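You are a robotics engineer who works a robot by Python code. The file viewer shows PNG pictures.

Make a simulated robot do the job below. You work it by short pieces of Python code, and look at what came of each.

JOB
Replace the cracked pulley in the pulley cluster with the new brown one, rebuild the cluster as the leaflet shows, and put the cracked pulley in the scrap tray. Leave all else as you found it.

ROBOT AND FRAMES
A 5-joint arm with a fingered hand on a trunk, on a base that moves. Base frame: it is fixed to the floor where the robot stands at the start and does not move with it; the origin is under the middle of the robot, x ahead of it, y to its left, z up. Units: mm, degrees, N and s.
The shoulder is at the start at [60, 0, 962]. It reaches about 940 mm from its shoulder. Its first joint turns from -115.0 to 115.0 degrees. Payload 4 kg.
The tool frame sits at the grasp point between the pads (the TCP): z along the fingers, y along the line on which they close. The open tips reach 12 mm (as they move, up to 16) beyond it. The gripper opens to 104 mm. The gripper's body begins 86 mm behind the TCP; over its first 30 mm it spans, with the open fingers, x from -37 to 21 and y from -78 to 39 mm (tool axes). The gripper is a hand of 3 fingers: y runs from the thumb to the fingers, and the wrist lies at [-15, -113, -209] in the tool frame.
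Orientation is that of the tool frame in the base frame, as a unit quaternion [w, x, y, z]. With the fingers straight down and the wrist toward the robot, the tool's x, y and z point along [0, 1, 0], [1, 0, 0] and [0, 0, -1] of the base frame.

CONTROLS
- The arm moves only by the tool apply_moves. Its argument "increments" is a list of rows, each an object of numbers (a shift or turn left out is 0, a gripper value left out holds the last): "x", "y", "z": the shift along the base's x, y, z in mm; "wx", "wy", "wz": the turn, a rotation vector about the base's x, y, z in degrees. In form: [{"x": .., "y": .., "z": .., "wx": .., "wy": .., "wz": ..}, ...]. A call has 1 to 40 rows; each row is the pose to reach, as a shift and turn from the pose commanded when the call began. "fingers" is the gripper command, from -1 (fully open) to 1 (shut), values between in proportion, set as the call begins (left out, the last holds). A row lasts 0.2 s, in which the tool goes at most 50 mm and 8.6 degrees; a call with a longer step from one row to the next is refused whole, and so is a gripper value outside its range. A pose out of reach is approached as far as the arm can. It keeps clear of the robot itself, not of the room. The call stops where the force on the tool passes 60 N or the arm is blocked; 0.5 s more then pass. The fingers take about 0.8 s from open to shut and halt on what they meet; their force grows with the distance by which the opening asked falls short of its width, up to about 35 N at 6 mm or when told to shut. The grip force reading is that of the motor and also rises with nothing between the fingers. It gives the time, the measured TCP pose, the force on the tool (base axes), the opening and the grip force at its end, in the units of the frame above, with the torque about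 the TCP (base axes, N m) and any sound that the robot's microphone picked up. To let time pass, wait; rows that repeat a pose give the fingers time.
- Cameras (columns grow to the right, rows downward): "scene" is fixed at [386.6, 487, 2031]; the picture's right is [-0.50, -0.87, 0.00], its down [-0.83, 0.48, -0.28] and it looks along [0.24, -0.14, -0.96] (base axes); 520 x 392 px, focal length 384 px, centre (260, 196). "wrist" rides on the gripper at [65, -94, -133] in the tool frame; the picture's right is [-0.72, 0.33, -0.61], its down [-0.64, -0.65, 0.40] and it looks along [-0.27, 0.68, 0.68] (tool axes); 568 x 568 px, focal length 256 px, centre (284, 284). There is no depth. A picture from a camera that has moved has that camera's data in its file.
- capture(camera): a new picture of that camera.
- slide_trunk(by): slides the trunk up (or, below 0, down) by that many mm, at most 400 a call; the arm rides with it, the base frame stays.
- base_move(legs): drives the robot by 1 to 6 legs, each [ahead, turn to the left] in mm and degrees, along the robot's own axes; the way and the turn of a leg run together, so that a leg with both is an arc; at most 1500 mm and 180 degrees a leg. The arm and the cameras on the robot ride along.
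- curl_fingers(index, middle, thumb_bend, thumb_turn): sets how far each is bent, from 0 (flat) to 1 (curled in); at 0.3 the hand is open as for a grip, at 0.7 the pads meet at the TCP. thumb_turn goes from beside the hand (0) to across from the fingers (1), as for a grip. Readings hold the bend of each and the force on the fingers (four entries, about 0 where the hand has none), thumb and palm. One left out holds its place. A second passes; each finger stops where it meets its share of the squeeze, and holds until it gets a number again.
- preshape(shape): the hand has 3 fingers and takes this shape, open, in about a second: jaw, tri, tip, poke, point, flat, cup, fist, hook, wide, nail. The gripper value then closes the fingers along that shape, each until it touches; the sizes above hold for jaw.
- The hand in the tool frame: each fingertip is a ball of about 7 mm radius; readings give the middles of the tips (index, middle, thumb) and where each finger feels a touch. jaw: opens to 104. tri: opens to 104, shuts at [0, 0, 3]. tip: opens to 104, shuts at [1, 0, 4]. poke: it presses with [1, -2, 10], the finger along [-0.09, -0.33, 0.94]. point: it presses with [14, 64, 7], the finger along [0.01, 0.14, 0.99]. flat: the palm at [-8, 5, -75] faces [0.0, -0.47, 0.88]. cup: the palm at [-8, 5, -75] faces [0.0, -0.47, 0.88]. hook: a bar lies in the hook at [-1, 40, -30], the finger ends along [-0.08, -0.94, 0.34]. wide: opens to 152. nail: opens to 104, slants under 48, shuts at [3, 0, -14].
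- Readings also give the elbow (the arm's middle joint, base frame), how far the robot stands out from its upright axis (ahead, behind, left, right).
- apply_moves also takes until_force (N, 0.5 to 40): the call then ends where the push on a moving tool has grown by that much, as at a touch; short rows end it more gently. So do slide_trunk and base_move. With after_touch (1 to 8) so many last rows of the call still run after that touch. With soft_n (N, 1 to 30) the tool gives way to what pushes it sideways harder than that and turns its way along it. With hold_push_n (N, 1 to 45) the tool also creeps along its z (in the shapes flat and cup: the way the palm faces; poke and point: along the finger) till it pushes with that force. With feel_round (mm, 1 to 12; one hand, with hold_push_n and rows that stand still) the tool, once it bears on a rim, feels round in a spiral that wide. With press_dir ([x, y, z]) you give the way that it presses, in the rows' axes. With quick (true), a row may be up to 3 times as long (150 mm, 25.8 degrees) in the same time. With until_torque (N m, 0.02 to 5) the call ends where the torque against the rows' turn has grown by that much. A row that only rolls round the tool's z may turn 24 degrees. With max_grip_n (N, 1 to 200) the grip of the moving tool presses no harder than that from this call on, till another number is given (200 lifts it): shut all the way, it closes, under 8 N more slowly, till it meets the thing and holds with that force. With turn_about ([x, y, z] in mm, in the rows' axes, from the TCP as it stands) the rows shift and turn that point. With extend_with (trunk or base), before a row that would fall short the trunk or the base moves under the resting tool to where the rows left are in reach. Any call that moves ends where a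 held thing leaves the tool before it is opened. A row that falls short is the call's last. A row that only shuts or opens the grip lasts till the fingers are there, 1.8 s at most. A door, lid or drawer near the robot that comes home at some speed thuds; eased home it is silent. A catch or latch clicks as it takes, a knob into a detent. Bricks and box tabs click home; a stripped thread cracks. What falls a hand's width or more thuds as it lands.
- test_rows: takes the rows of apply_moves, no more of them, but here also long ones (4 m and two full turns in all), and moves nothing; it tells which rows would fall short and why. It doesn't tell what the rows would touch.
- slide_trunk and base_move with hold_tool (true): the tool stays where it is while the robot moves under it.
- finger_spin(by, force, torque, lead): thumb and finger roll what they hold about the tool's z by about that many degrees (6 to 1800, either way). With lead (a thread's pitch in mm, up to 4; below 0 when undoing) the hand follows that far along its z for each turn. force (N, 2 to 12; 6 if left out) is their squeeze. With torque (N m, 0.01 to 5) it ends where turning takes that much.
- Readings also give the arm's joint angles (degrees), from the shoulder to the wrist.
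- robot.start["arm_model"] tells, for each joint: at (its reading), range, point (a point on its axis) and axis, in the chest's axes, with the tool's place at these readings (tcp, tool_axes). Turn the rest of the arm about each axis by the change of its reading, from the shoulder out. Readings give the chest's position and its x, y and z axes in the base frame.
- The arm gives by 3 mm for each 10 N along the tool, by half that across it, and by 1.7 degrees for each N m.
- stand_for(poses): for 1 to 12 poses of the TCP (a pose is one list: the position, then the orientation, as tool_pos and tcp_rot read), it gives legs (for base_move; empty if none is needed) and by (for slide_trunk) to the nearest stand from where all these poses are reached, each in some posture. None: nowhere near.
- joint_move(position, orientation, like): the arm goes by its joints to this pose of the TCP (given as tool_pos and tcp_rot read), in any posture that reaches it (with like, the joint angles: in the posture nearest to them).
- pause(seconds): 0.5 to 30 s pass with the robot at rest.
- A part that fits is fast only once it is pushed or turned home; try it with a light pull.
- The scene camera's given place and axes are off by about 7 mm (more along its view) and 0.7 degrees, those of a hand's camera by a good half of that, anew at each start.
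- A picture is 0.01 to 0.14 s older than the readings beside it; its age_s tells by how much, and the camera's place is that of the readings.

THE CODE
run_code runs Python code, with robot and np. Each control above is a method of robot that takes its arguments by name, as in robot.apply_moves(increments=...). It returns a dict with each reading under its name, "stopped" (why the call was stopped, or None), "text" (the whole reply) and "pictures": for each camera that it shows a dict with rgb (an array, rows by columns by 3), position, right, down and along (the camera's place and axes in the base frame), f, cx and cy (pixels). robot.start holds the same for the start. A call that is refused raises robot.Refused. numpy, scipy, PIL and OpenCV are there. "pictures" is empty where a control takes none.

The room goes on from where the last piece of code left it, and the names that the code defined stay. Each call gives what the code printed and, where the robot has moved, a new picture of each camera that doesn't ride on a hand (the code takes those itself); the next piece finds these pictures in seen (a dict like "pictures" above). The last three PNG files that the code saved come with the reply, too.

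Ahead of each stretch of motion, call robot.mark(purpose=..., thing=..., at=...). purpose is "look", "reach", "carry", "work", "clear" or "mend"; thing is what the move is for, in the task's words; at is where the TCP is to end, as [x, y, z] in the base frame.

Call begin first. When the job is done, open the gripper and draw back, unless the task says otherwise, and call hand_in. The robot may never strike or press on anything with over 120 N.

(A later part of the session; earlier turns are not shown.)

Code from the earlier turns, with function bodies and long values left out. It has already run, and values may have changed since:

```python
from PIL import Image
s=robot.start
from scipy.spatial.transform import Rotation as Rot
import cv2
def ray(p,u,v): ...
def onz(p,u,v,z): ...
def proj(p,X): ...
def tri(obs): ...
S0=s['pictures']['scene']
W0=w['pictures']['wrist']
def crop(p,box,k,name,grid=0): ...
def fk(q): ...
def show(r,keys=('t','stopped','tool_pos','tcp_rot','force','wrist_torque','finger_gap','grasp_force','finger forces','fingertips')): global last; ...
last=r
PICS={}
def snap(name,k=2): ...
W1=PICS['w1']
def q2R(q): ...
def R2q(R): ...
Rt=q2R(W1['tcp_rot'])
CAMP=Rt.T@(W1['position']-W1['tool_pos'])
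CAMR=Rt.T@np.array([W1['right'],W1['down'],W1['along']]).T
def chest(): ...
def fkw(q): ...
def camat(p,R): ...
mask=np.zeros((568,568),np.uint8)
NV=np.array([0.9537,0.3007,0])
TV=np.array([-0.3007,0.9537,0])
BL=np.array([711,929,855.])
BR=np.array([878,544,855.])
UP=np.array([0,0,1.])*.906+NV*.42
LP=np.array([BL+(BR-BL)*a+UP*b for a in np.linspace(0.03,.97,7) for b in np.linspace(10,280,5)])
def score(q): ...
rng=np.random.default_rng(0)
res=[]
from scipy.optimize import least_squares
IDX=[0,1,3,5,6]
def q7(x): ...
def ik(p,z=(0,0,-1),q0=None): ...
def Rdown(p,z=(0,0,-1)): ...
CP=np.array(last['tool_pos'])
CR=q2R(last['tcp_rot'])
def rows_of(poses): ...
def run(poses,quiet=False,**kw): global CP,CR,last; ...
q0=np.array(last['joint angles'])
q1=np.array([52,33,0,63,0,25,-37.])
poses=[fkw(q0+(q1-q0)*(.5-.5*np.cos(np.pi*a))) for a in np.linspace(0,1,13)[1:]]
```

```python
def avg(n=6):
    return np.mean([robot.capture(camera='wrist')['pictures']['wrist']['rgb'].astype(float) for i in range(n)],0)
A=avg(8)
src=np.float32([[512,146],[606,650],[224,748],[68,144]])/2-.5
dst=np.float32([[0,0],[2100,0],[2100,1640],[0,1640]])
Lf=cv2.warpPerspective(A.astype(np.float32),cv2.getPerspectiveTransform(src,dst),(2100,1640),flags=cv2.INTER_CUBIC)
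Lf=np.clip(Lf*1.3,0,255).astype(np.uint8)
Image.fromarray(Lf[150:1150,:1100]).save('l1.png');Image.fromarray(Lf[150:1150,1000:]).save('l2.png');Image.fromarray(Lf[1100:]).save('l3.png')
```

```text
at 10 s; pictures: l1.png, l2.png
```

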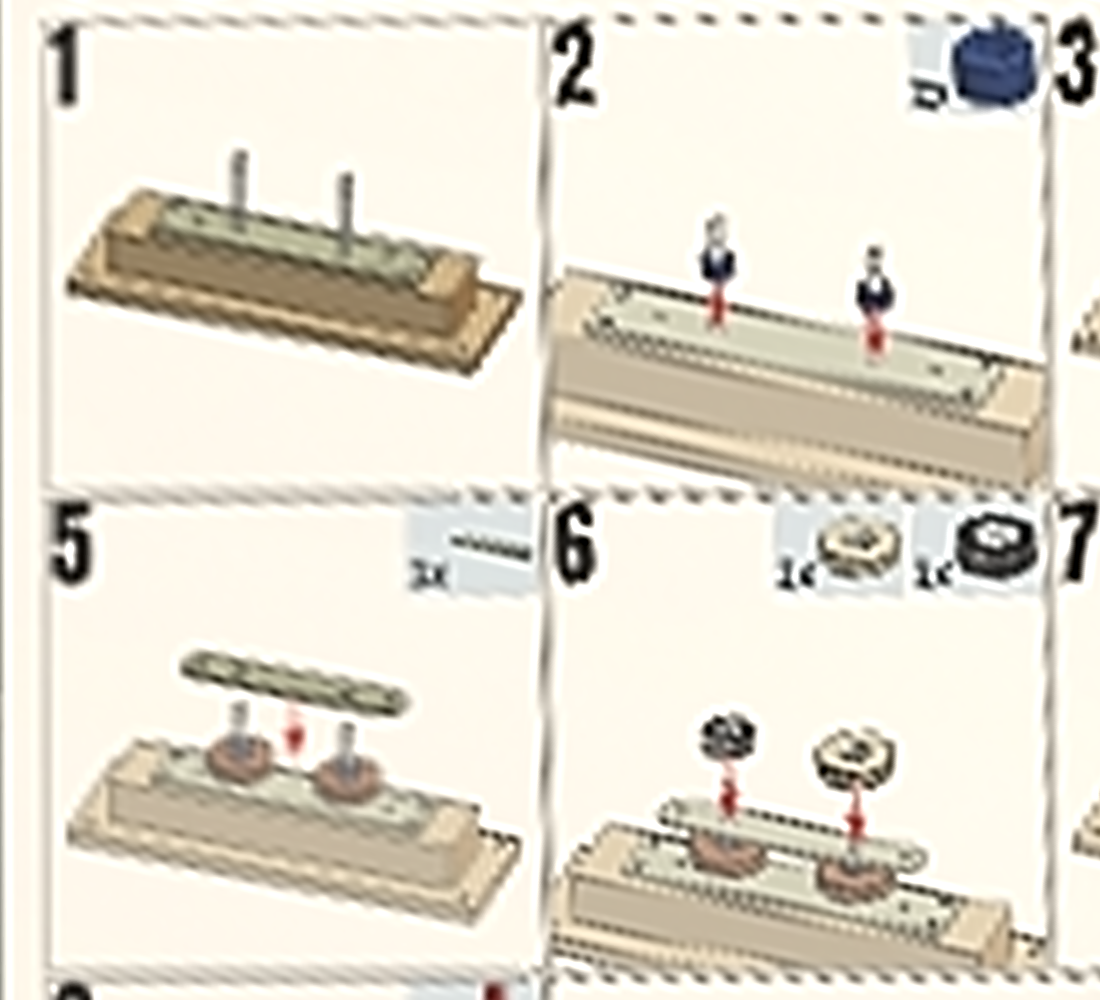

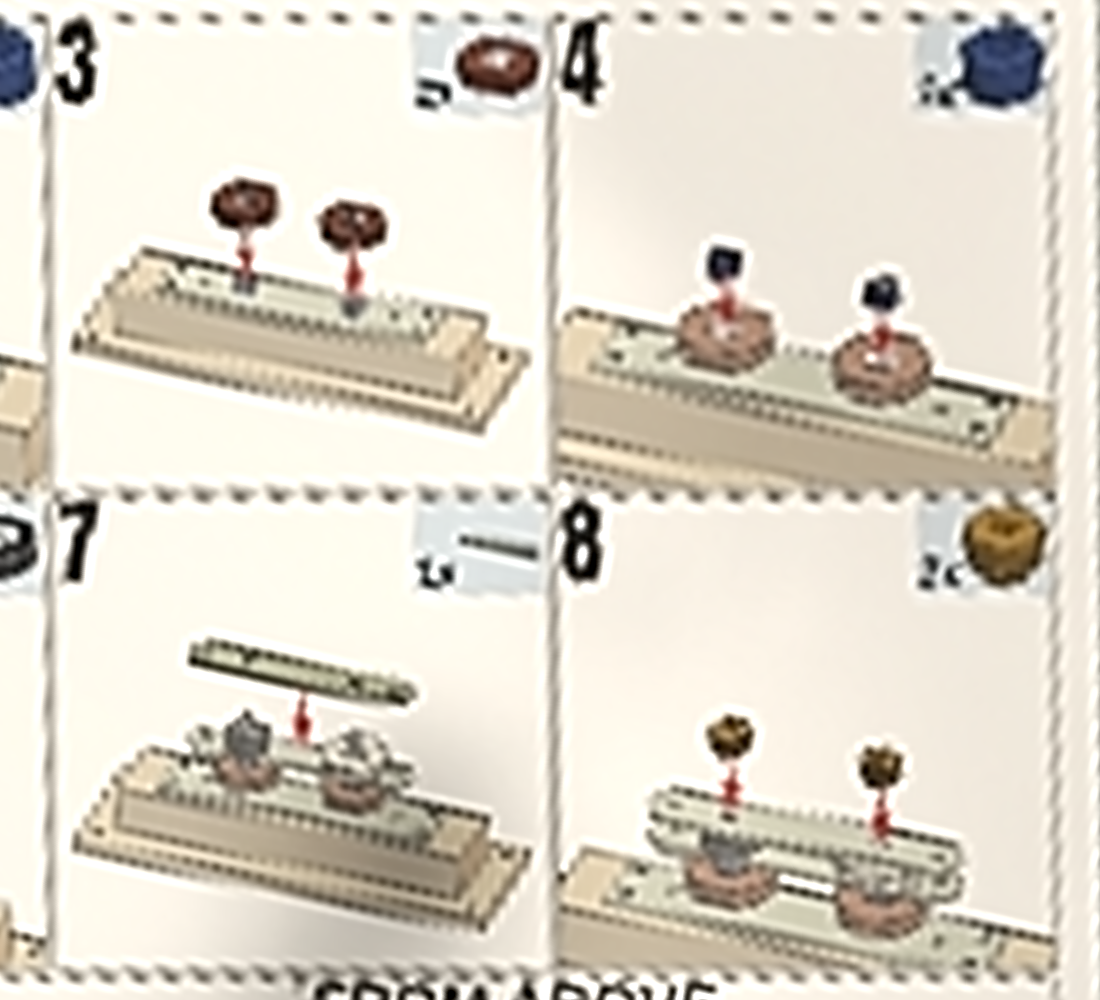

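View /workdir/runs/start0/l3.png

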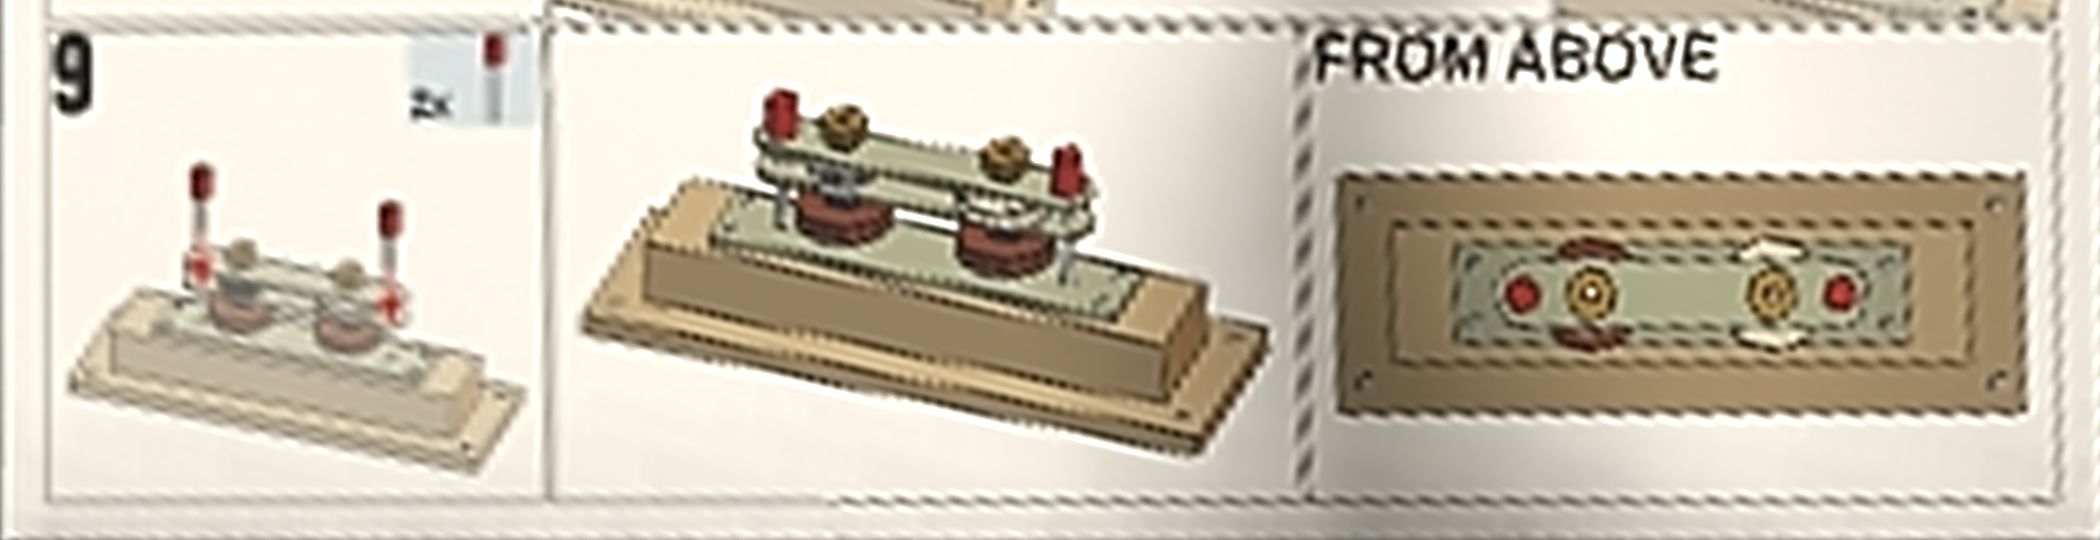

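```python
def NT(n,t,z): return NV*n+TV*t+np.array([0,0,z])
def nt(p): return np.array([np.dot(p,NV),np.dot(p,TV),p[2]])
def fv(g): return float(1-g/52.)
def ease(a): return .5-.5*np.cos(np.pi*a)
robot.mark(purpose='reach',thing='left red pin',at=[float(a) for a in NT(690,270,1070)])
r=robot.preshape(shape='tip');show(r);print(r['bend'])
q0=np.array(last['joint angles']);q1,c=ik(NT(690,270,1070),q0=[58,20,0,90,0,40,0]);print(q1,c)
poses=[fkw(q0+(q1-q0)*ease(a)) for a in np.linspace(0,1,12)[1:]]
print([nt(p).round() for p,R in poses])
r=run(poses,fingers=fv(40))
p=snap('w3')
```

```text
t=10.5 | stopped=None | tool_pos=[745.1, 566.1, 1172.6] | tcp_rot=[0.292, 0.319, 0.901, 0.024] | force=[-0.2, -0.3, 0.7] | wrist_torque=[0.03, -0.05, -0.01] | finger_gap=102.7 | grasp_force=0.0 | finger forces=[0.1, 0.0, 0.1, 0.0, 0.1, 0.0] | fingertips=[[1.1, 56.7, 3.0], [-9.6, -3.2, -45.0], [-0.3, -59.5, 1.5]]
[0.31, 0.92, 0.3, 0.97]
[ 56.47  11.95   0.   101.52   0.    29.53  -0.  ] 3.237966053574589e-05
[array([ 879.,  315., 1170.]), array([ 869.,  311., 1164.]), array([ 854.,  306., 1154.]), array([ 833.,  300., 1142.]), array([ 808.,  293., 1128.]), array([ 781.,  287., 1114.]), array([ 753.,  281., 1100.]), array([ 728.,  276., 1088.]), array([ 708.,  273., 1078.]), array([ 694.,  271., 1072.]), array([ 690.,  270., 1070.])]
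t=13.2 | stopped=None | tool_pos=[576.0, 463.6, 1069.4] | tcp_rot=[0.0, 0.569, 0.823, -0.001] | force=[0.4, -0.4, 0.4] | wrist_torque=[0.02, -0.01, 0.01] | finger_gap=38.5 | grasp_force=0.0 | finger forces=[0.0, 0.0, 0.1, 0.1, 0.1, 0.0] | fingertips=[[-0.3, 26.5, 5.3], [-8.6, -4.2, -46.5], [0.0, -27.6, 2.8]]
    {"joints allow a turn about the tool's z of": [0.0, 0.0]}
    meas-cmd [-0.86 -1.38 -0.6 ] [-0.09  0.06 -0.05]
at 13 s; pictures: scene, w3.png
```

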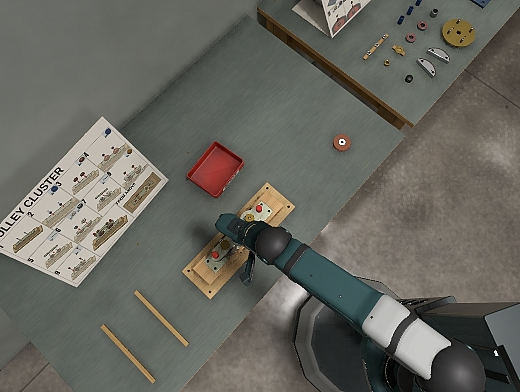

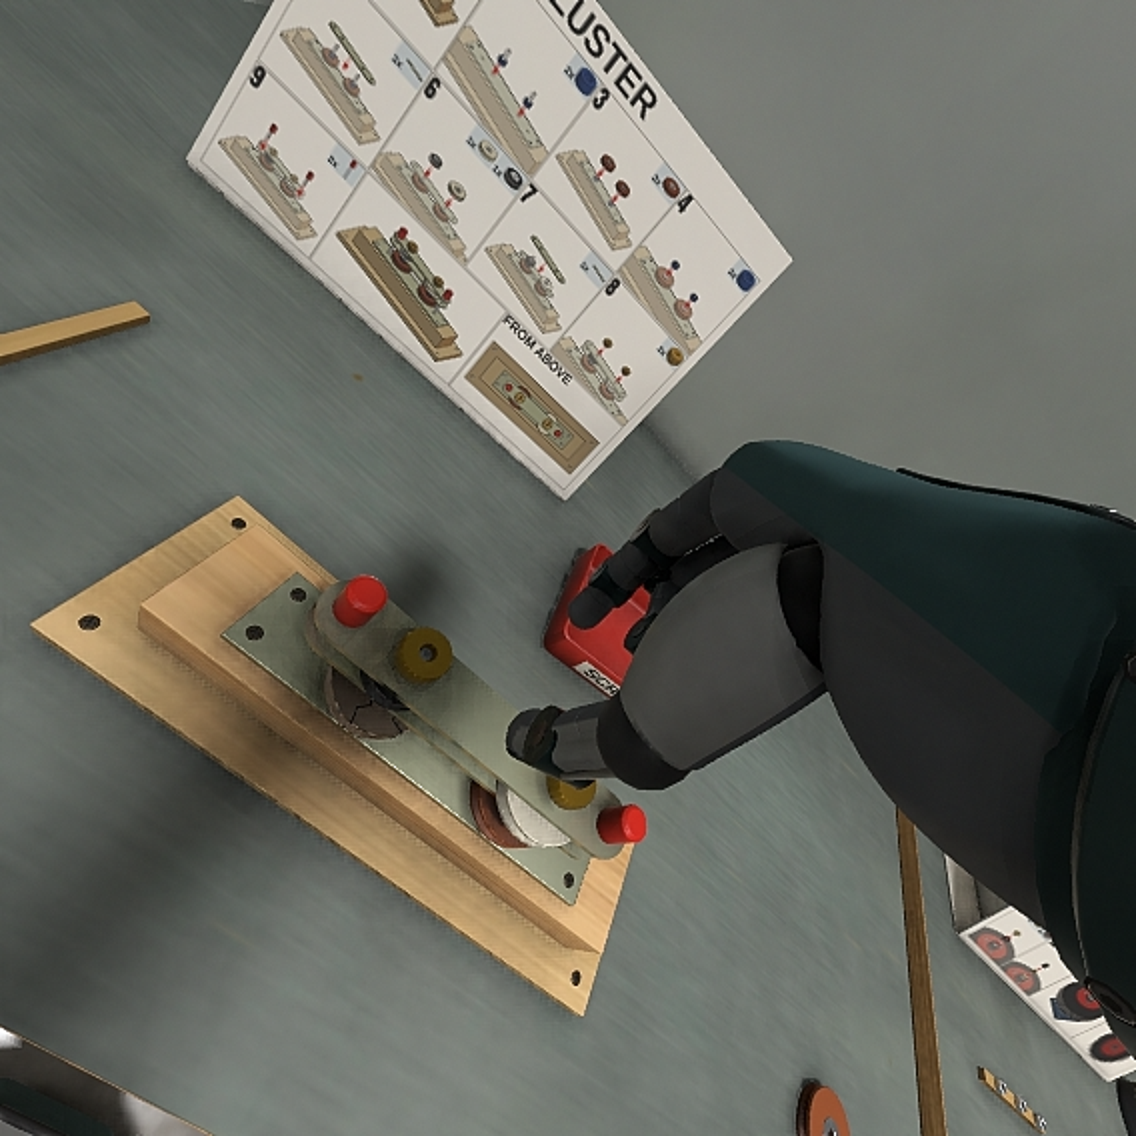

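```python
W3=PICS['w3'];W2=PICS['w2']
def cropb(p,box,k,name,grid=10,gam=0.7):
    q=dict(rgb=(255*(p['rgb']/255.)**gam).astype(np.uint8));crop(q,box,k,name,grid)
cropb(W3,(100,270,240,390),10,'c0.png')
cropb(W3,(220,270,350,470),7,'c1.png')
```

```text
at 13 s; pictures: c0.png, c1.png
```

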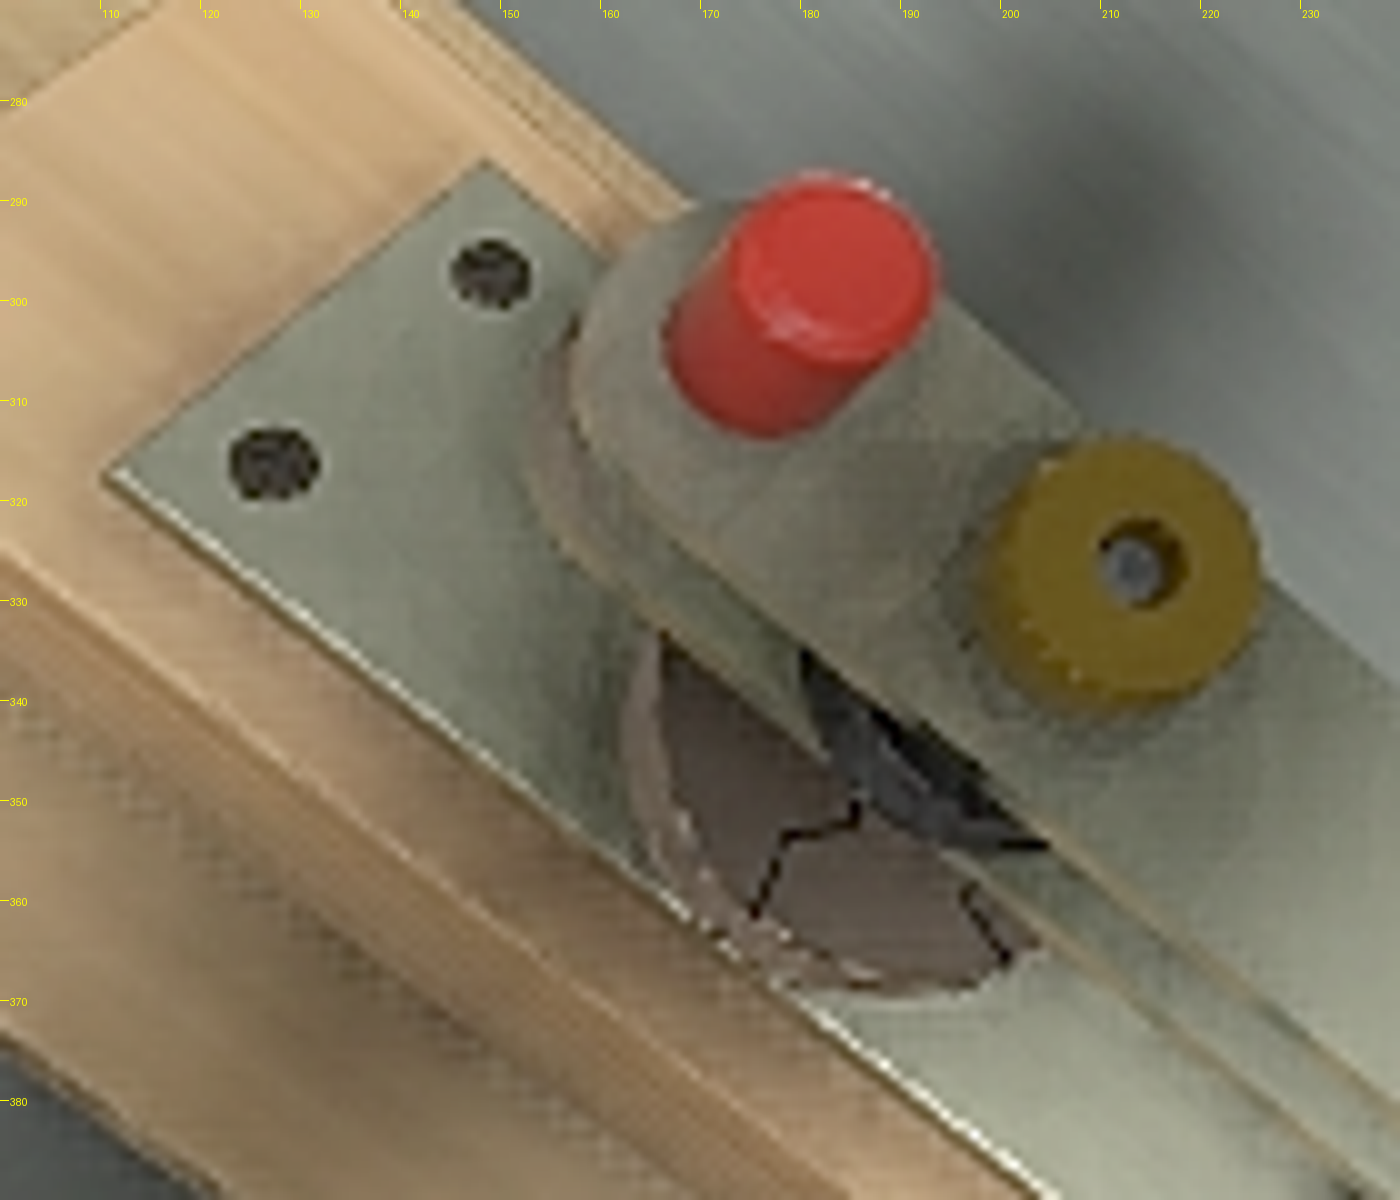

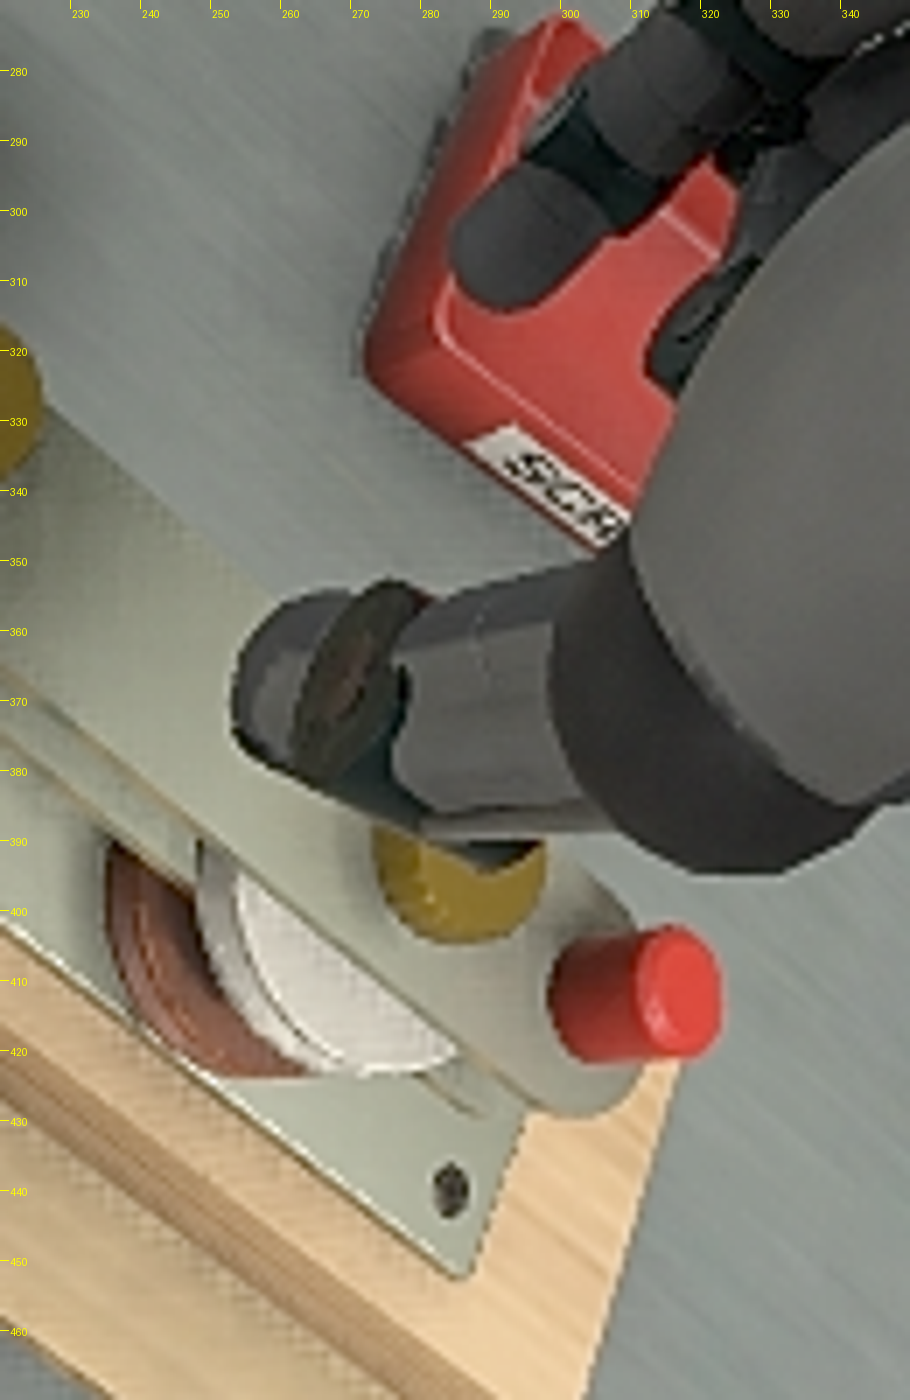

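```python
PICS['w0']=W0;W0['tool_pos']=np.array(s['tool_pos']);W0['tcp_rot']=np.array(s['tcp_rot']);W0['tips']=s['fingertips']
def corner(name,u,v,win=3):
    g=cv2.cvtColor(PICS[name]['rgb'],cv2.COLOR_RGB2GRAY)
    c=cv2.cornerSubPix(g,np.float32([[[u-.5,v-.5]]]),(win,win),(-1,-1),(3,30,.01))[0,0]+.5
    return float(c[0]),float(c[1])
def blob(name,u,v,r=7,sign=-1):
    g=cv2.cvtColor(PICS[name]['rgb'],cv2.COLOR_RGB2GRAY).astype(float)
    for it in range(2):
        yy,xx=np.mgrid[int(v)-r:int(v)+r+1,int(u)-r:int(u)+r+1];a=g[yy,xx]*sign
        bg=np.median(np.r_[a[0],a[-1],a[:,0],a[:,-1]]);wt=np.clip((a-bg)/(np.percentile(a,95)-bg+1e-6),0,1);wt=np.clip((wt-.3)/.4,0,1)
        u,v=(wt*(xx+.5)).sum()/wt.sum(),(wt*(yy+.5)).sum()/wt.sum()
    return float(u),float(v)
OBS={
 'bs_nl':{'w1':blob('w1',189.5,458.5),'w3':blob('w3',44.5,311,9)},
 'ps_nl':{'w1':blob('w1',248,485.6),'w3':blob('w3',127.3,316.3)},
 'ps_fl':{'w1':blob('w1',264.5,465.4,5),'w3':blob('w3',149,297.3,6)},
 'b3':{'w1':(172,456.7),'w3':(15,312.5)},
 'pinL':{'w1':(308.3,506.3),'w3':(183.3,296.8)},
 'nutL':{'w1':(324.3,538.6),'w3':(214.2,326.2)},
 'LBL':{'w1':(253,243.2),'w2':(34,72),'w3':(93,81)},
 'LBR':{'w1':(361,398.6),'w2':(112,374),'w3':(283,250)},
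 'LTL':{'w1':(374,152),'w2':(256,73)},
 'LTR':{'w2':(303,325),'w3':(396.5,130.5)},
 'speck':{'w1':blob('w1',290,333,4),'w2':(21,224.5),'w3':(179,188.5)},
}
OBS['speck']['w1']=(290,333)
print(OBS)
def toolR(p):  # exact tool axes from the camera's axes
    M=np.array([p['right'],p['down'],p['along']]).T
    U,_,Vt=np.linalg.svd(M@CAMR.T);return U@Vt
CAL=np.zeros(6)
def cam(name,cal=None,dp=None):
    p=PICS[name];cal=CAL if cal is None else cal
    M=np.array([p['right'],p['down'],p['along']]).T;R=toolR(p)
    M=M@Rot.from_rotvec(np.radians(cal[3:])).as_matrix();pos=p['position']+R@cal[:3]
    if dp is not None:
        M=Rot.from_rotvec(np.radians(dp[3:])).as_matrix()@M;pos=pos+dp[:3]
    return dict(position=pos,right=M[:,0],down=M[:,1],along=M[:,2],f=p['f'],cx=p['cx'],cy=p['cy'],rgb=p['rgb'])
def toolcam(cal=None):
    cal=CAL if cal is None else cal
    M=CAMR@Rot.from_rotvec(np.radians(cal[3:])).as_matrix()
    return dict(position=CAMP+cal[:3],right=M[:,0],down=M[:,1],along=M[:,2],f=255.9,cx=284,cy=284)
TIPOBS=[]
def BA():
    global CAL,PT
    names=sorted({k for o in OBS.values() for k in o});keys=list(OBS)
    X0=[tri([(cam(k),*uv) for k,uv in OBS[n].items()])[0] for n in keys]
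    def f(x):
        cal=x[:6];D=x[6:6+6*len(names)].reshape(-1,6);X=x[6+6*len(names):].reshape(-1,3)
        C={k:cam(k,cal,D[i]) for i,k in enumerate(names)}
        res=[cal[:3]/3,cal[3:]/.35,(D[:,:3]/.5).ravel(),(D[:,3:]/.08).ravel()]
        for j,n in enumerate(keys):
            for k,uv in OBS[n].items(): res.append((proj(C[k],X[j])-uv)/.4)
        for X_,uv,sg in TIPOBS: res.append((proj(toolcam(cal),X_)-uv)/sg)
        return np.concatenate(res)
    o=least_squares(f,np.r_[CAL,np.zeros(6*len(names)),np.ravel(X0)],loss='soft_l1')
    CAL=o.x[:6];PT=dict(zip(keys,o.x[6+6*len(names):].reshape(-1,3)))
    print('cal',CAL,'sd',np.sqrt(np.diag(np.linalg.inv(o.jac.T@o.jac)))[:6],'cost',o.cost)
    for n in keys: print(n,nt(PT[n]),[np.round(proj(cam(k),PT[n])-uv,1).tolist() for k,uv in OBS[n].items()])
BA()
for X in W3['tips']: print(X,proj(toolcam(np.zeros(6)),X),proj(toolcam(),X))
```

```text
{'bs_nl': {'w1': (190.02263932897898, 458.944846474203), 'w3': (44.732756054146655, 311.34399245458127)}, 'ps_nl': {'w1': (246.69033816814448, 485.17053140127734), 'w3': (127.31180320693687, 316.44829652907106)}, 'ps_fl': {'w1': (264.95175437539467, 465.7826678666816), 'w3': (149.3648948214339, 297.52771617297145)}, 'b3': {'w1': (172, 456.7), 'w3': (15, 312.5)}, 'pinL': {'w1': (308.3, 506.3), 'w3': (183.3, 296.8)}, 'nutL': {'w1': (324.3, 538.6), 'w3': (214.2, 326.2)}, 'LBL': {'w1': (253, 243.2), 'w2': (34, 72), 'w3': (93, 81)}, 'LBR': {'w1': (361, 398.6), 'w2': (112, 374), 'w3': (283, 250)}, 'LTL': {'w1': (374, 152), 'w2': (256, 73)}, 'LTR': {'w2': (303, 325), 'w3': (396.5, 130.5)}, 'speck': {'w1': (290, 333), 'w2': (21, 224.5), 'w3': (179, 188.5)}}
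cal [ 2.15 -2.85  0.86  0.26 -0.16  0.16] sd [1.8  3.07 2.8  0.21 0.23 0.19] cost 6.387385059667505
bs_nl [661.87 422.99 869.79] [[-0.2, 0.4], [-0.2, -0.5]]
ps_nl [692.08 362.56 908.96] [[0.3, 0.2], [-0.4, -0.0]]
ps_fl [721.37 361.89 912.55] [[-0.2, 0.4], [-0.1, -0.4]]
b3 [647.69 438.72 864.45] [[-0.0, 0.2], [-0.3, -0.3]]
pinL [705.89 335.17 988.76] [[0.0, 0.4], [-0.2, -0.2]]
nutL [706.02 296.81 983.96] [[-0.0, 0.5], [-0.1, -0.2]]
LBL [965.8  678.58 864.32] [[0.1, -0.3], [-0.8, 0.7], [0.0, -0.9]]
LBR [1004.62  261.18  864.79] [[-0.0, 0.6], [0.3, -0.1], [-0.2, -0.1]]
LTL [1114.17  690.61 1125.53] [[0.1, 0.3], [-0.2, -0.1]]
LTR [1154.43  273.15 1124.09] [[-0.1, -0.2], [0.1, -0.1]]
speck [929.43 470.29 857.8 ] [[0.2, 0.3], [0.1, -0.0], [-0.2, 0.1]]
[-0.3, 26.5, 5.3] [286.61 308.42] [291.32 308.25]
[-8.6, -4.2, -46.5] [338.36 326.1 ] [343.98 325.08]
[0.0, -27.6, 2.8] [260.1  370.95] [266.26 369.84]
at 13 s; pictures: none, as the robot has not moved
```

```python
OBS['ps_nl']['w1']=(248.0,485.8);OBS['ps_fl']['w1']=(264.5,465.4)
TIPOBS.append((np.array([-0.3,26.5,5.3]),np.array([292.1,306.6]),1.5))
BA()
G=np.array([0,-0.5,4.])
def iktilt(g,beta,G=G):
    x0=np.array([np.degrees(np.arctan2(-(g[1]-252),g[0]-58))+77,30,90,20,-1.4*beta])
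    best=None
    for sg in(1,-1):
        x0[4]*=-1
        def f(x):
            P,R=fkw(q7(x));return np.r_[P+R@G-g,R[2,1]*300,(R[2,0]+np.sin(np.radians(beta)))*300,(R[2,2]+np.cos(np.radians(beta)))*300]
        o=least_squares(f,x0,bounds=([-112,-18,2,-115,-100],[112,155,147,115,100]))
        if best is None or o.cost<best.cost:best=o
    if best.cost>.05:print('IK residual',best.cost)
    return q7(best.x)
def ptilt(g,beta,G=G):
    R=fkw(iktilt(np.array(g,float),beta,G))[1];return np.array(g)-R@G,R
for g,b in[(NT(706,335,980),40),(NT(612,462,866),-44),(NT(706,150,980),-40),(NT(620,-10,866),44),(NT(590,245,866),0),(NT(706,297,975),0),(NT(670,624,870),0),(NT(745,624,870),0),(NT(900,130,880),0)]:
    q=iktilt(g,b);p,R=fkw(q);print(nt(g),b,q,'cam',nt(p+R@CAMP),'y',nt(R[:,1]),'z',nt(R[:,2]))
from PIL import ImageDraw
def circ(c,r,ax=(0,0,1),n=48):
    ax=np.array(ax,float);ax/=np.linalg.norm(ax);a=np.cross(ax,[1,0.1,0]);a/=np.linalg.norm(a);b=np.cross(ax,a)
    return [np.array(c)+r*(a*np.cos(t)+b*np.sin(t)) for t in np.linspace(0,2*np.pi,n+1)]
def over(name,box,k,curves,out,gam=.7,c=None):
    c=cam(name) if c is None else c;cropb(PICS[name],box,k,out,gam=gam);im=Image.open(out);d=ImageDraw.Draw(im)
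    for cv in curves:
        pts=[tuple((proj(c,X)-box[:2])*k) for X in cv]
        if len(pts)==1: d.ellipse([pts[0][0]-3,pts[0][1]-3,pts[0][0]+3,pts[0][1]+3],outline=(0,255,255))
        else: d.line(pts,fill=(0,255,255),width=1)
    im.save(out)
ez=np.array([0,0,1.])
cv=[circ(PT['pinL'],9),circ(PT['pinL']-22*ez,9),circ(PT['nutL'],13),circ(PT['nutL']-16*ez,13),circ(PT['pinL']-22*ez,18),circ(PT['pinL']-78*ez,3)]
over('w3',(140,270,240,370),10,cv,'c0.png');over('w1',(250,468,350,568),10,cv,'c1.png')
```

```text
cal [ 2.15 -4.1   1.01  0.24 -0.15  0.21] sd [1.23 1.92 2.1  0.2  0.23 0.16] cost 5.780029791821876
bs_nl [660.71 422.69 870.05] [[-0.1, 0.2], [-0.0, -0.3]]
ps_nl [690.22 362.1  911.91] [[-0.1, 0.3], [-0.0, -0.3]]
ps_fl [720.5  361.72 911.56] [[-0.1, 0.3], [-0.0, -0.2]]
b3 [646.56 438.41 864.69] [[0.0, 0.1], [-0.1, -0.2]]
pinL [704.52 334.94 988.95] [[0.1, 0.3], [-0.1, -0.1]]
nutL [704.61 296.65 984.16] [[0.0, 0.3], [-0.1, -0.1]]
LBL [965.   678.05 864.28] [[0.1, -0.4], [-1.0, 0.5], [0.2, -0.7]]
LBR [1003.22  260.72  864.87] [[-0.0, 0.5], [0.2, -0.1], [-0.2, -0.1]]
LTL [1113.45  689.81 1125.5 ] [[0.1, 0.2], [-0.2, -0.2]]
LTR [1150.14  272.81 1124.44] [[-0.1, -0.2], [0.1, -0.0]]
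speck [928.46 469.74 857.69] [[0.2, 0.2], [-0.1, -0.1], [-0.0, 0.2]]
[705.97 334.99 980.  ] 40 [ 46.55  17.56   0.   116.79   0.    -6.64 -54.35] cam [ 539.81  340.96 1042.78] y [0.59 0.81 0.  ] z [ 0.52 -0.38 -0.77]
[611.98 461.98 866.  ] -44 [ 37.61  30.23   0.   132.44   0.   -37.61  58.07] cam [ 507.32  449.93 1009.14] y [ 0.94 -0.35  0.  ] z [ 0.24  0.65 -0.72]
[705.97 149.99 980.  ] -40 [ 70.91  16.84   0.   121.98   0.   -11.1   54.36] cam [ 618.04  199.97 1126.14] y [ 0.62 -0.78  0.  ] z [ 0.5   0.4  -0.77]
[619.98 -10.   866.  ] 44 [ 82.65  28.36   0.   129.02   0.   -32.32 -58.07] cam [484.01  91.43 919.05] y [0.94 0.34 0.  ] z [ 0.23 -0.65 -0.72]
[589.98 244.99 866.  ] 0 [ 58.88  18.42   0.   132.82   0.    -8.24   0.01] cam [ 495.32  308.49 1002.37] y [1.   0.01 0.  ] z [ 0.  0. -1.]
[705.97 296.99 975.  ] 0 [ 53.89  21.05   0.   104.72   0.    17.23   0.01] cam [ 606.15  352.01 1111.37] y [0.99 0.1  0.  ] z [ 0.  0. -1.]
[669.98 623.98 870.  ] 0 [24.36 43.76  0.   85.97  0.   13.26  0.01] cam [ 556.    622.65 1006.37] y [0.82 0.58 0.  ] z [ 0.  0. -1.]
[744.97 623.98 870.  ] 0 [27.75 53.8   0.   66.91  0.   22.29  0.01] cam [ 631.12  629.39 1006.37] y [0.85 0.53 0.  ] z [ 0.  0. -1.]
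[899.97 130.   880.  ] 0 [67.74 62.13  0.   49.22  0.   31.65  0.01] cam [ 816.22  207.31 1016.37] y [ 0.99 -0.14  0.  ] z [ 0.  0. -1.]
at 13 s; pictures: c0.png, c1.png
```

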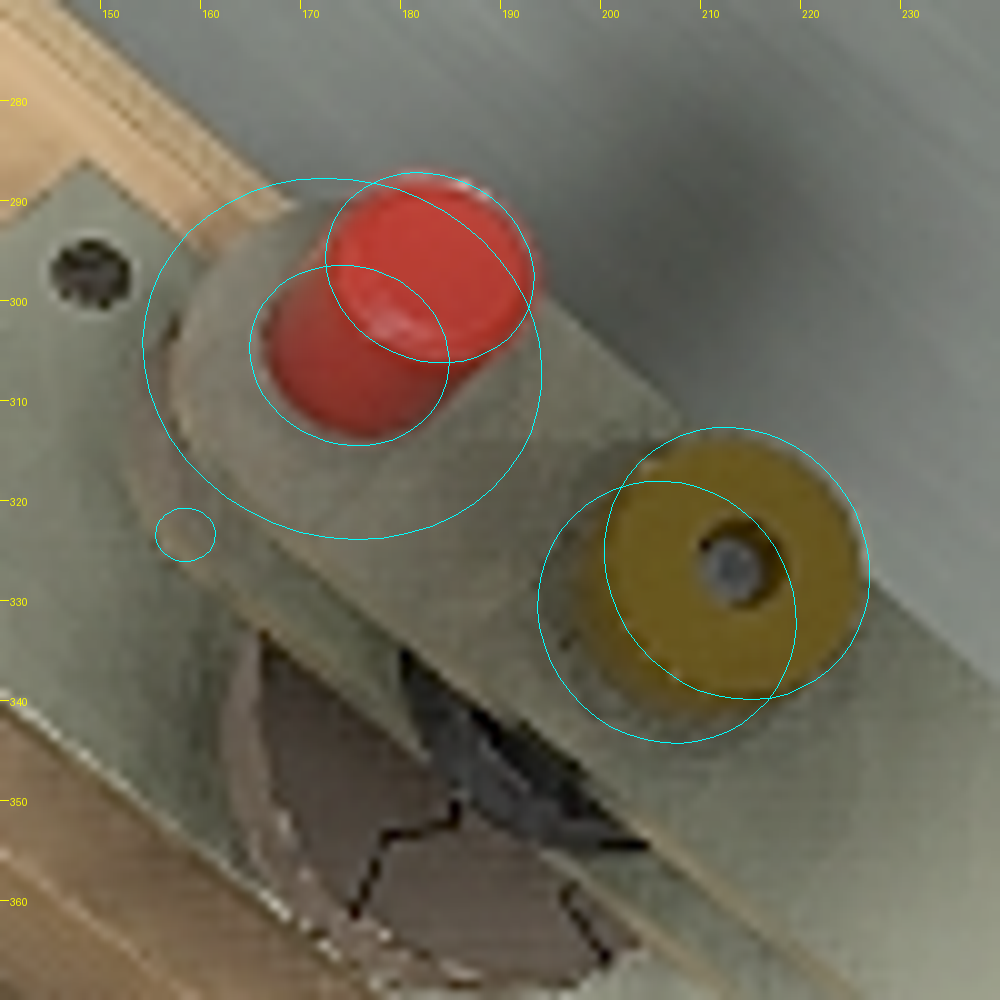

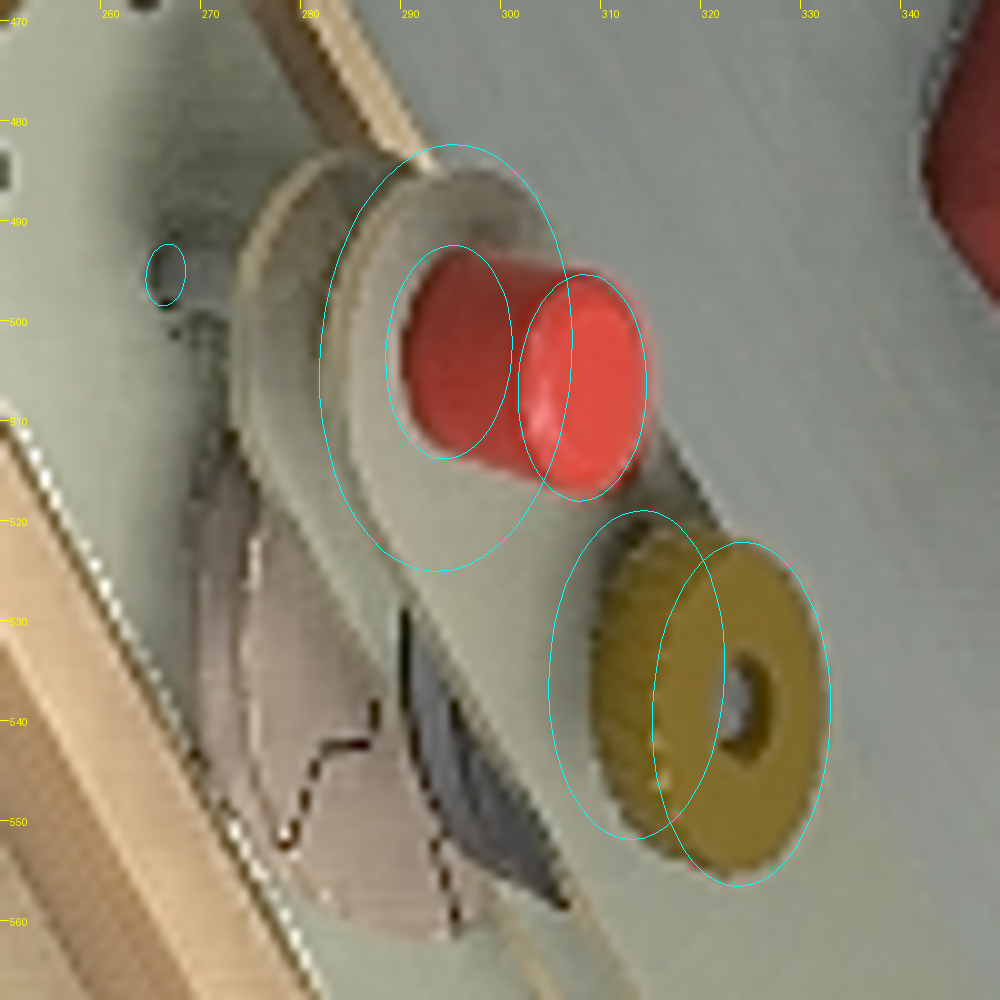

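```python
def curG(G=G): return CP+CR@G
def curB(): return float(np.degrees(np.arctan2(-CR[2,0],-CR[2,2])))
def path(way,step=35,dang=6.5,G=G,smooth=True):
    """way: list of (grip point, beta); polyline with rounded corners, eased at both ends"""
    W=np.array([np.r_[curG(G),curB()]]+[np.r_[g,b] for g,b in way],float)
    sc=np.array([1,1,1,step/dang*1.65])
    if smooth and len(W)>2:
        pts=[W[0]]
        for i in range(1,len(W)-1):
            a,b,c=W[i-1],W[i],W[i+1];la=np.linalg.norm((a-b)*sc);lc=np.linalg.norm((c-b)*sc);r=min(30,la*.4,lc*.4)
            p0=b+(a-b)*r/la;p1=b+(c-b)*r/lc
            pts+=[(1-u)**2*p0+2*u*(1-u)*b+u*u*p1 for u in np.linspace(0,1,7)]
        W=np.array(pts+[W[-1]])
    L=np.r_[0,np.cumsum(np.linalg.norm(np.diff(W,axis=0)*sc,axis=1))]
    n=max(2,int(np.ceil(L[-1]/step*1.25))+1)
    u=np.linspace(0,1,n+1)[1:];u=.6*u+.4*ease(u)
    out=[]
    for a in u*L[-1]:
        x=np.array([np.interp(a,L,W[:,j]) for j in range(4)]);out.append(ptilt(x[:3],x[3],G))
    return out
gL=NT(704.5,335,980);p,R=ptilt(gL,40)
pre=gL-R[:,2]*35
poses=path([(pre,40)]);print(len(poses),robot.test_rows(increments=rows_of(poses))['text'])
robot.mark(purpose='reach',thing='left red pin',at=[float(a) for a in p])
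r=run(poses)
p=snap('w4')
cv=[circ(PT['pinL'],9),circ(PT['pinL']-20*ez,9),circ(PT['nutL'],12.5),circ(PT['nutL']-11*ez,12.5)]
over('w4',(180,260,340,420),8,cv,'c0.png')
```

```text
15 every row is in reach
fingertips at the last pose, as now bent (base frame): [[558.0, 564.0, 1007.0], [524.0, 542.0, 1052.0], [541.0, 511.0, 1008.0]]
t=16.6 | stopped=None | tool_pos=[547.6, 537.5, 1010.1] | tcp_rot=[0.339, 0.141, 0.929, -0.051] | force=[-0.2, 0.1, -0.7] | wrist_torque=[0.0, 0.01, 0.0] | finger_gap=38.5 | grasp_force=0.0 | finger forces=[0.0, 0.1, 0.1, 0.0, 0.0, 0.0] | fingertips=[[-0.3, 26.5, 5.3], [-8.6, -4.2, -46.5], [0.0, -27.6, 2.8]]
    {"joints allow a turn about the tool's z of": [0.0, 0.0]}
    meas-cmd [ 0.06 -2.33  0.22] [ 0.02 -0.1  -0.12]
at 17 s; pictures: scene, w4.png, c0.png
```

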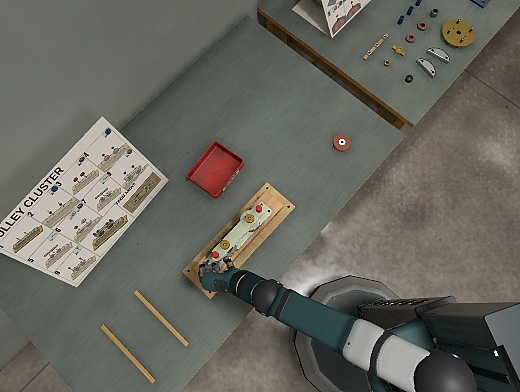

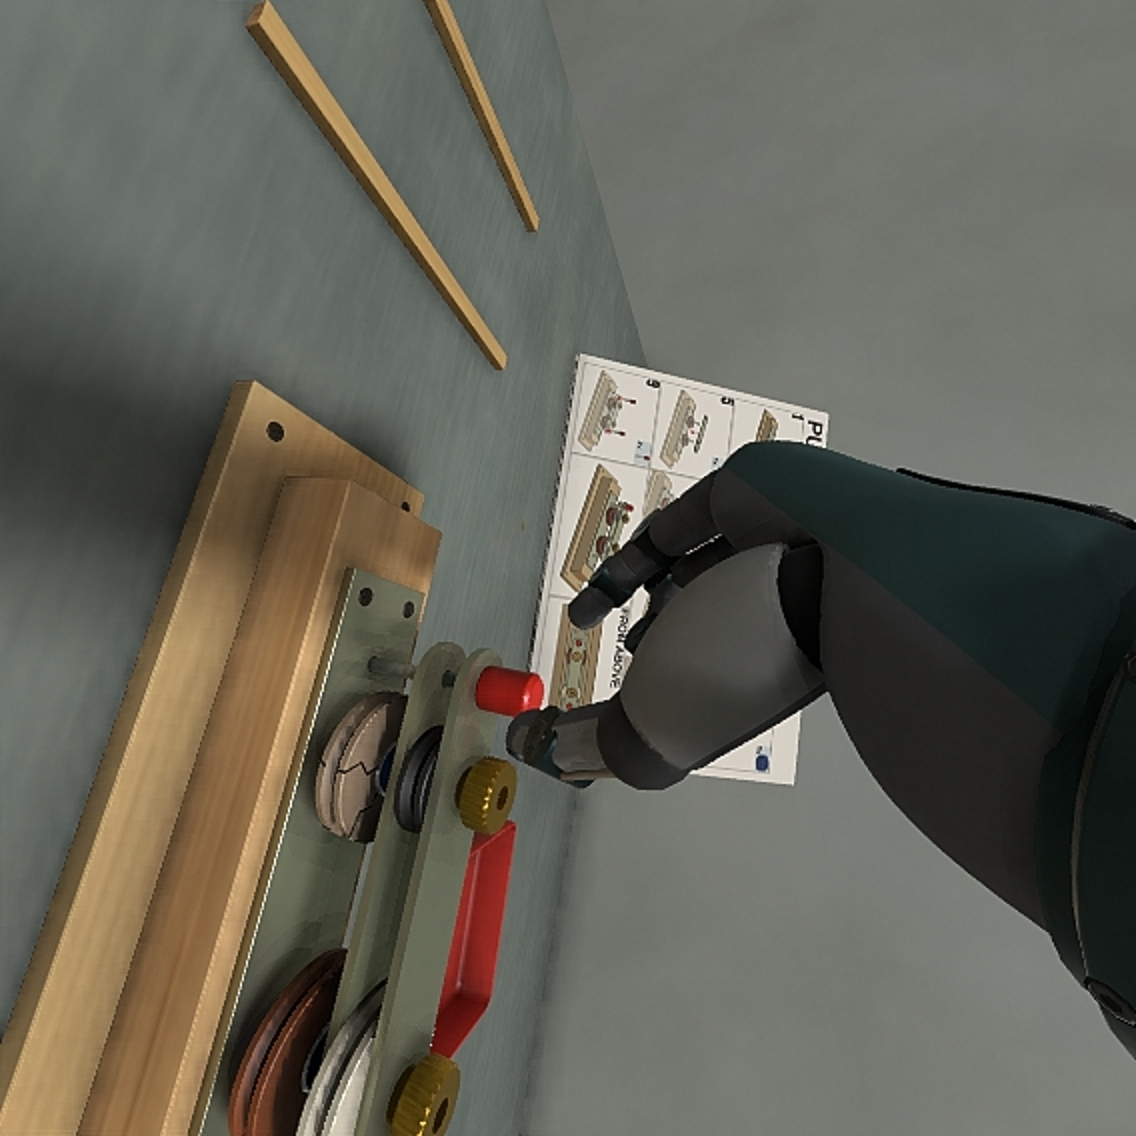

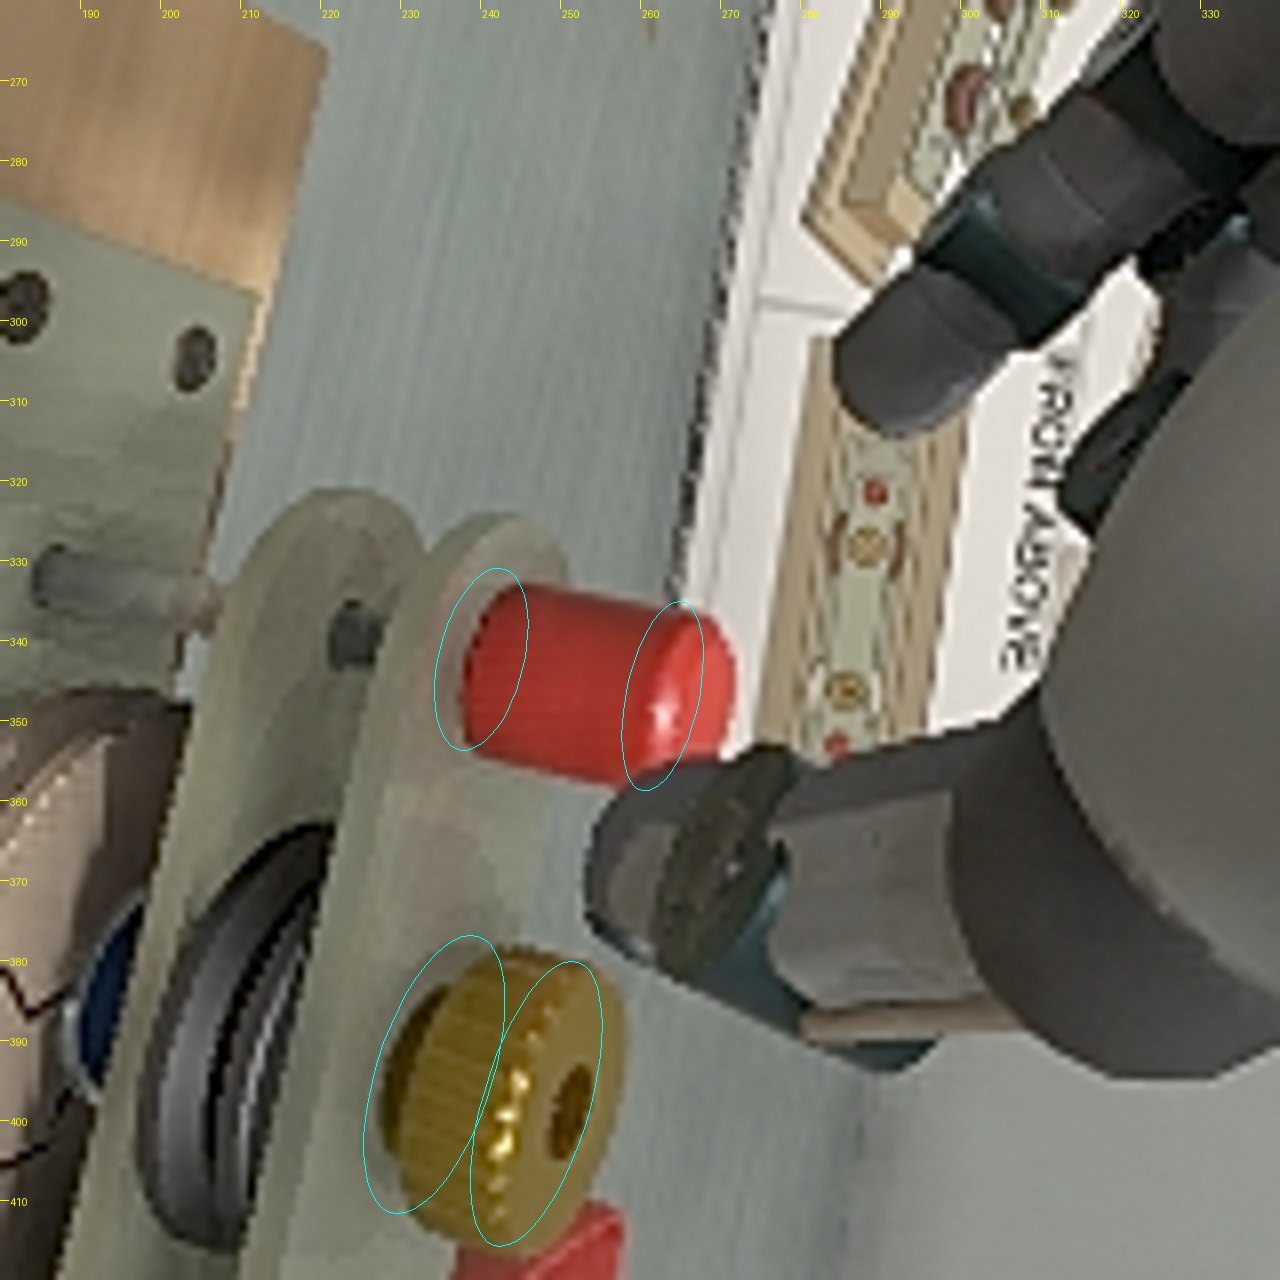

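```python
print(fkw(last['joint angles'])[0],last['tool_pos'],last['chest position'],last['robot x, y, heading'])
OBS['bs_nl']['w4']=blob('w4',137.5,215.7,7);OBS['ps_nl']['w4']=blob('w4',182.5,298.3,6);OBS['ps_fl']['w4']=blob('w4',204.4,304.7,5)
OBS['nutL']['w4']=(251.3,398.9);OBS['pinL']['w4']=(267.3,347.3);OBS['speck']['w4']=(261.3,263.2);OBS['LBL']['w4']=(289.3,176.7);OBS['LTL']['w4']=(414.7,206.3);OBS['LTR']['w4']=(397,392.5)
OBS['bs_fl']={'w3':blob('w3',119.3,261.7,5),'w4':blob('w4',202.7,253.2,4)}
OBS['b3']['w4']=(127.3,189.7)
BA()
cv=[circ(PT['pinL'],9),circ(PT['pinL']-20*ez,9),circ(PT['nutL'],12.5),circ(PT['nutL']-11*ez,12.5)]
over('w4',(180,300,300,420),8,cv,'c0.png')
cropb(PICS['w4'],(100,330,260,568),6,'c1.png')
```

```text
[ 547.92  538.91 1009.21] [547.6, 537.5, 1010.1] [44.6, 194.0, 1061.8] [45.8, 189.7, 77.0]
cal [ 3.2  -4.3  -1.    0.1  -0.17  0.15] sd [0.96 1.44 1.58 0.13 0.14 0.14] cost 13.170503910807797
bs_nl [659.22 422.6  873.26] [[0.1, 0.4], [-0.0, -0.1], [-0.2, -0.5]]
ps_nl [688.63 362.3  915.17] [[0.1, 0.5], [0.1, -0.0], [-0.2, -0.4]]
ps_fl [718.68 361.96 915.22] [[0.2, 0.5], [0.1, -0.2], [-0.3, -0.5]]
b3 [645.1  438.03 871.44] [[1.2, 0.7], [-0.3, -1.0], [-0.7, -0.3]]
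pinL [702.62 335.87 992.96] [[0.5, 0.6], [-0.3, -0.4], [-0.6, -0.2]]
nutL [702.88 297.37 987.8 ] [[0.4, 0.8], [0.2, 0.0], [-0.5, -0.8]]
LBL [963.01 677.1  866.07] [[0.2, -0.2], [-0.8, 0.5], [0.3, -0.7], [-0.1, -0.3]]
LBR [999.08 261.55 868.9 ] [[0.0, 0.7], [0.4, -0.2], [-0.0, -0.2]]
LTL [1111.67  689.73 1126.23] [[-0.1, 0.3], [-0.1, -0.5], [-0.3, 0.3]]
LTR [1148.38  273.17 1125.55] [[0.1, -0.3], [0.3, 0.1], [-0.3, -0.3]]
speck [925.74 469.32 860.66] [[0.3, 0.4], [0.1, -0.2], [0.0, 0.2], [-0.2, -0.2]]
bs_fl [749.52 422.41 872.97] [[-0.2, -0.5], [-0.4, 0.1]]
at 17 s; pictures: c0.png, c1.png
```

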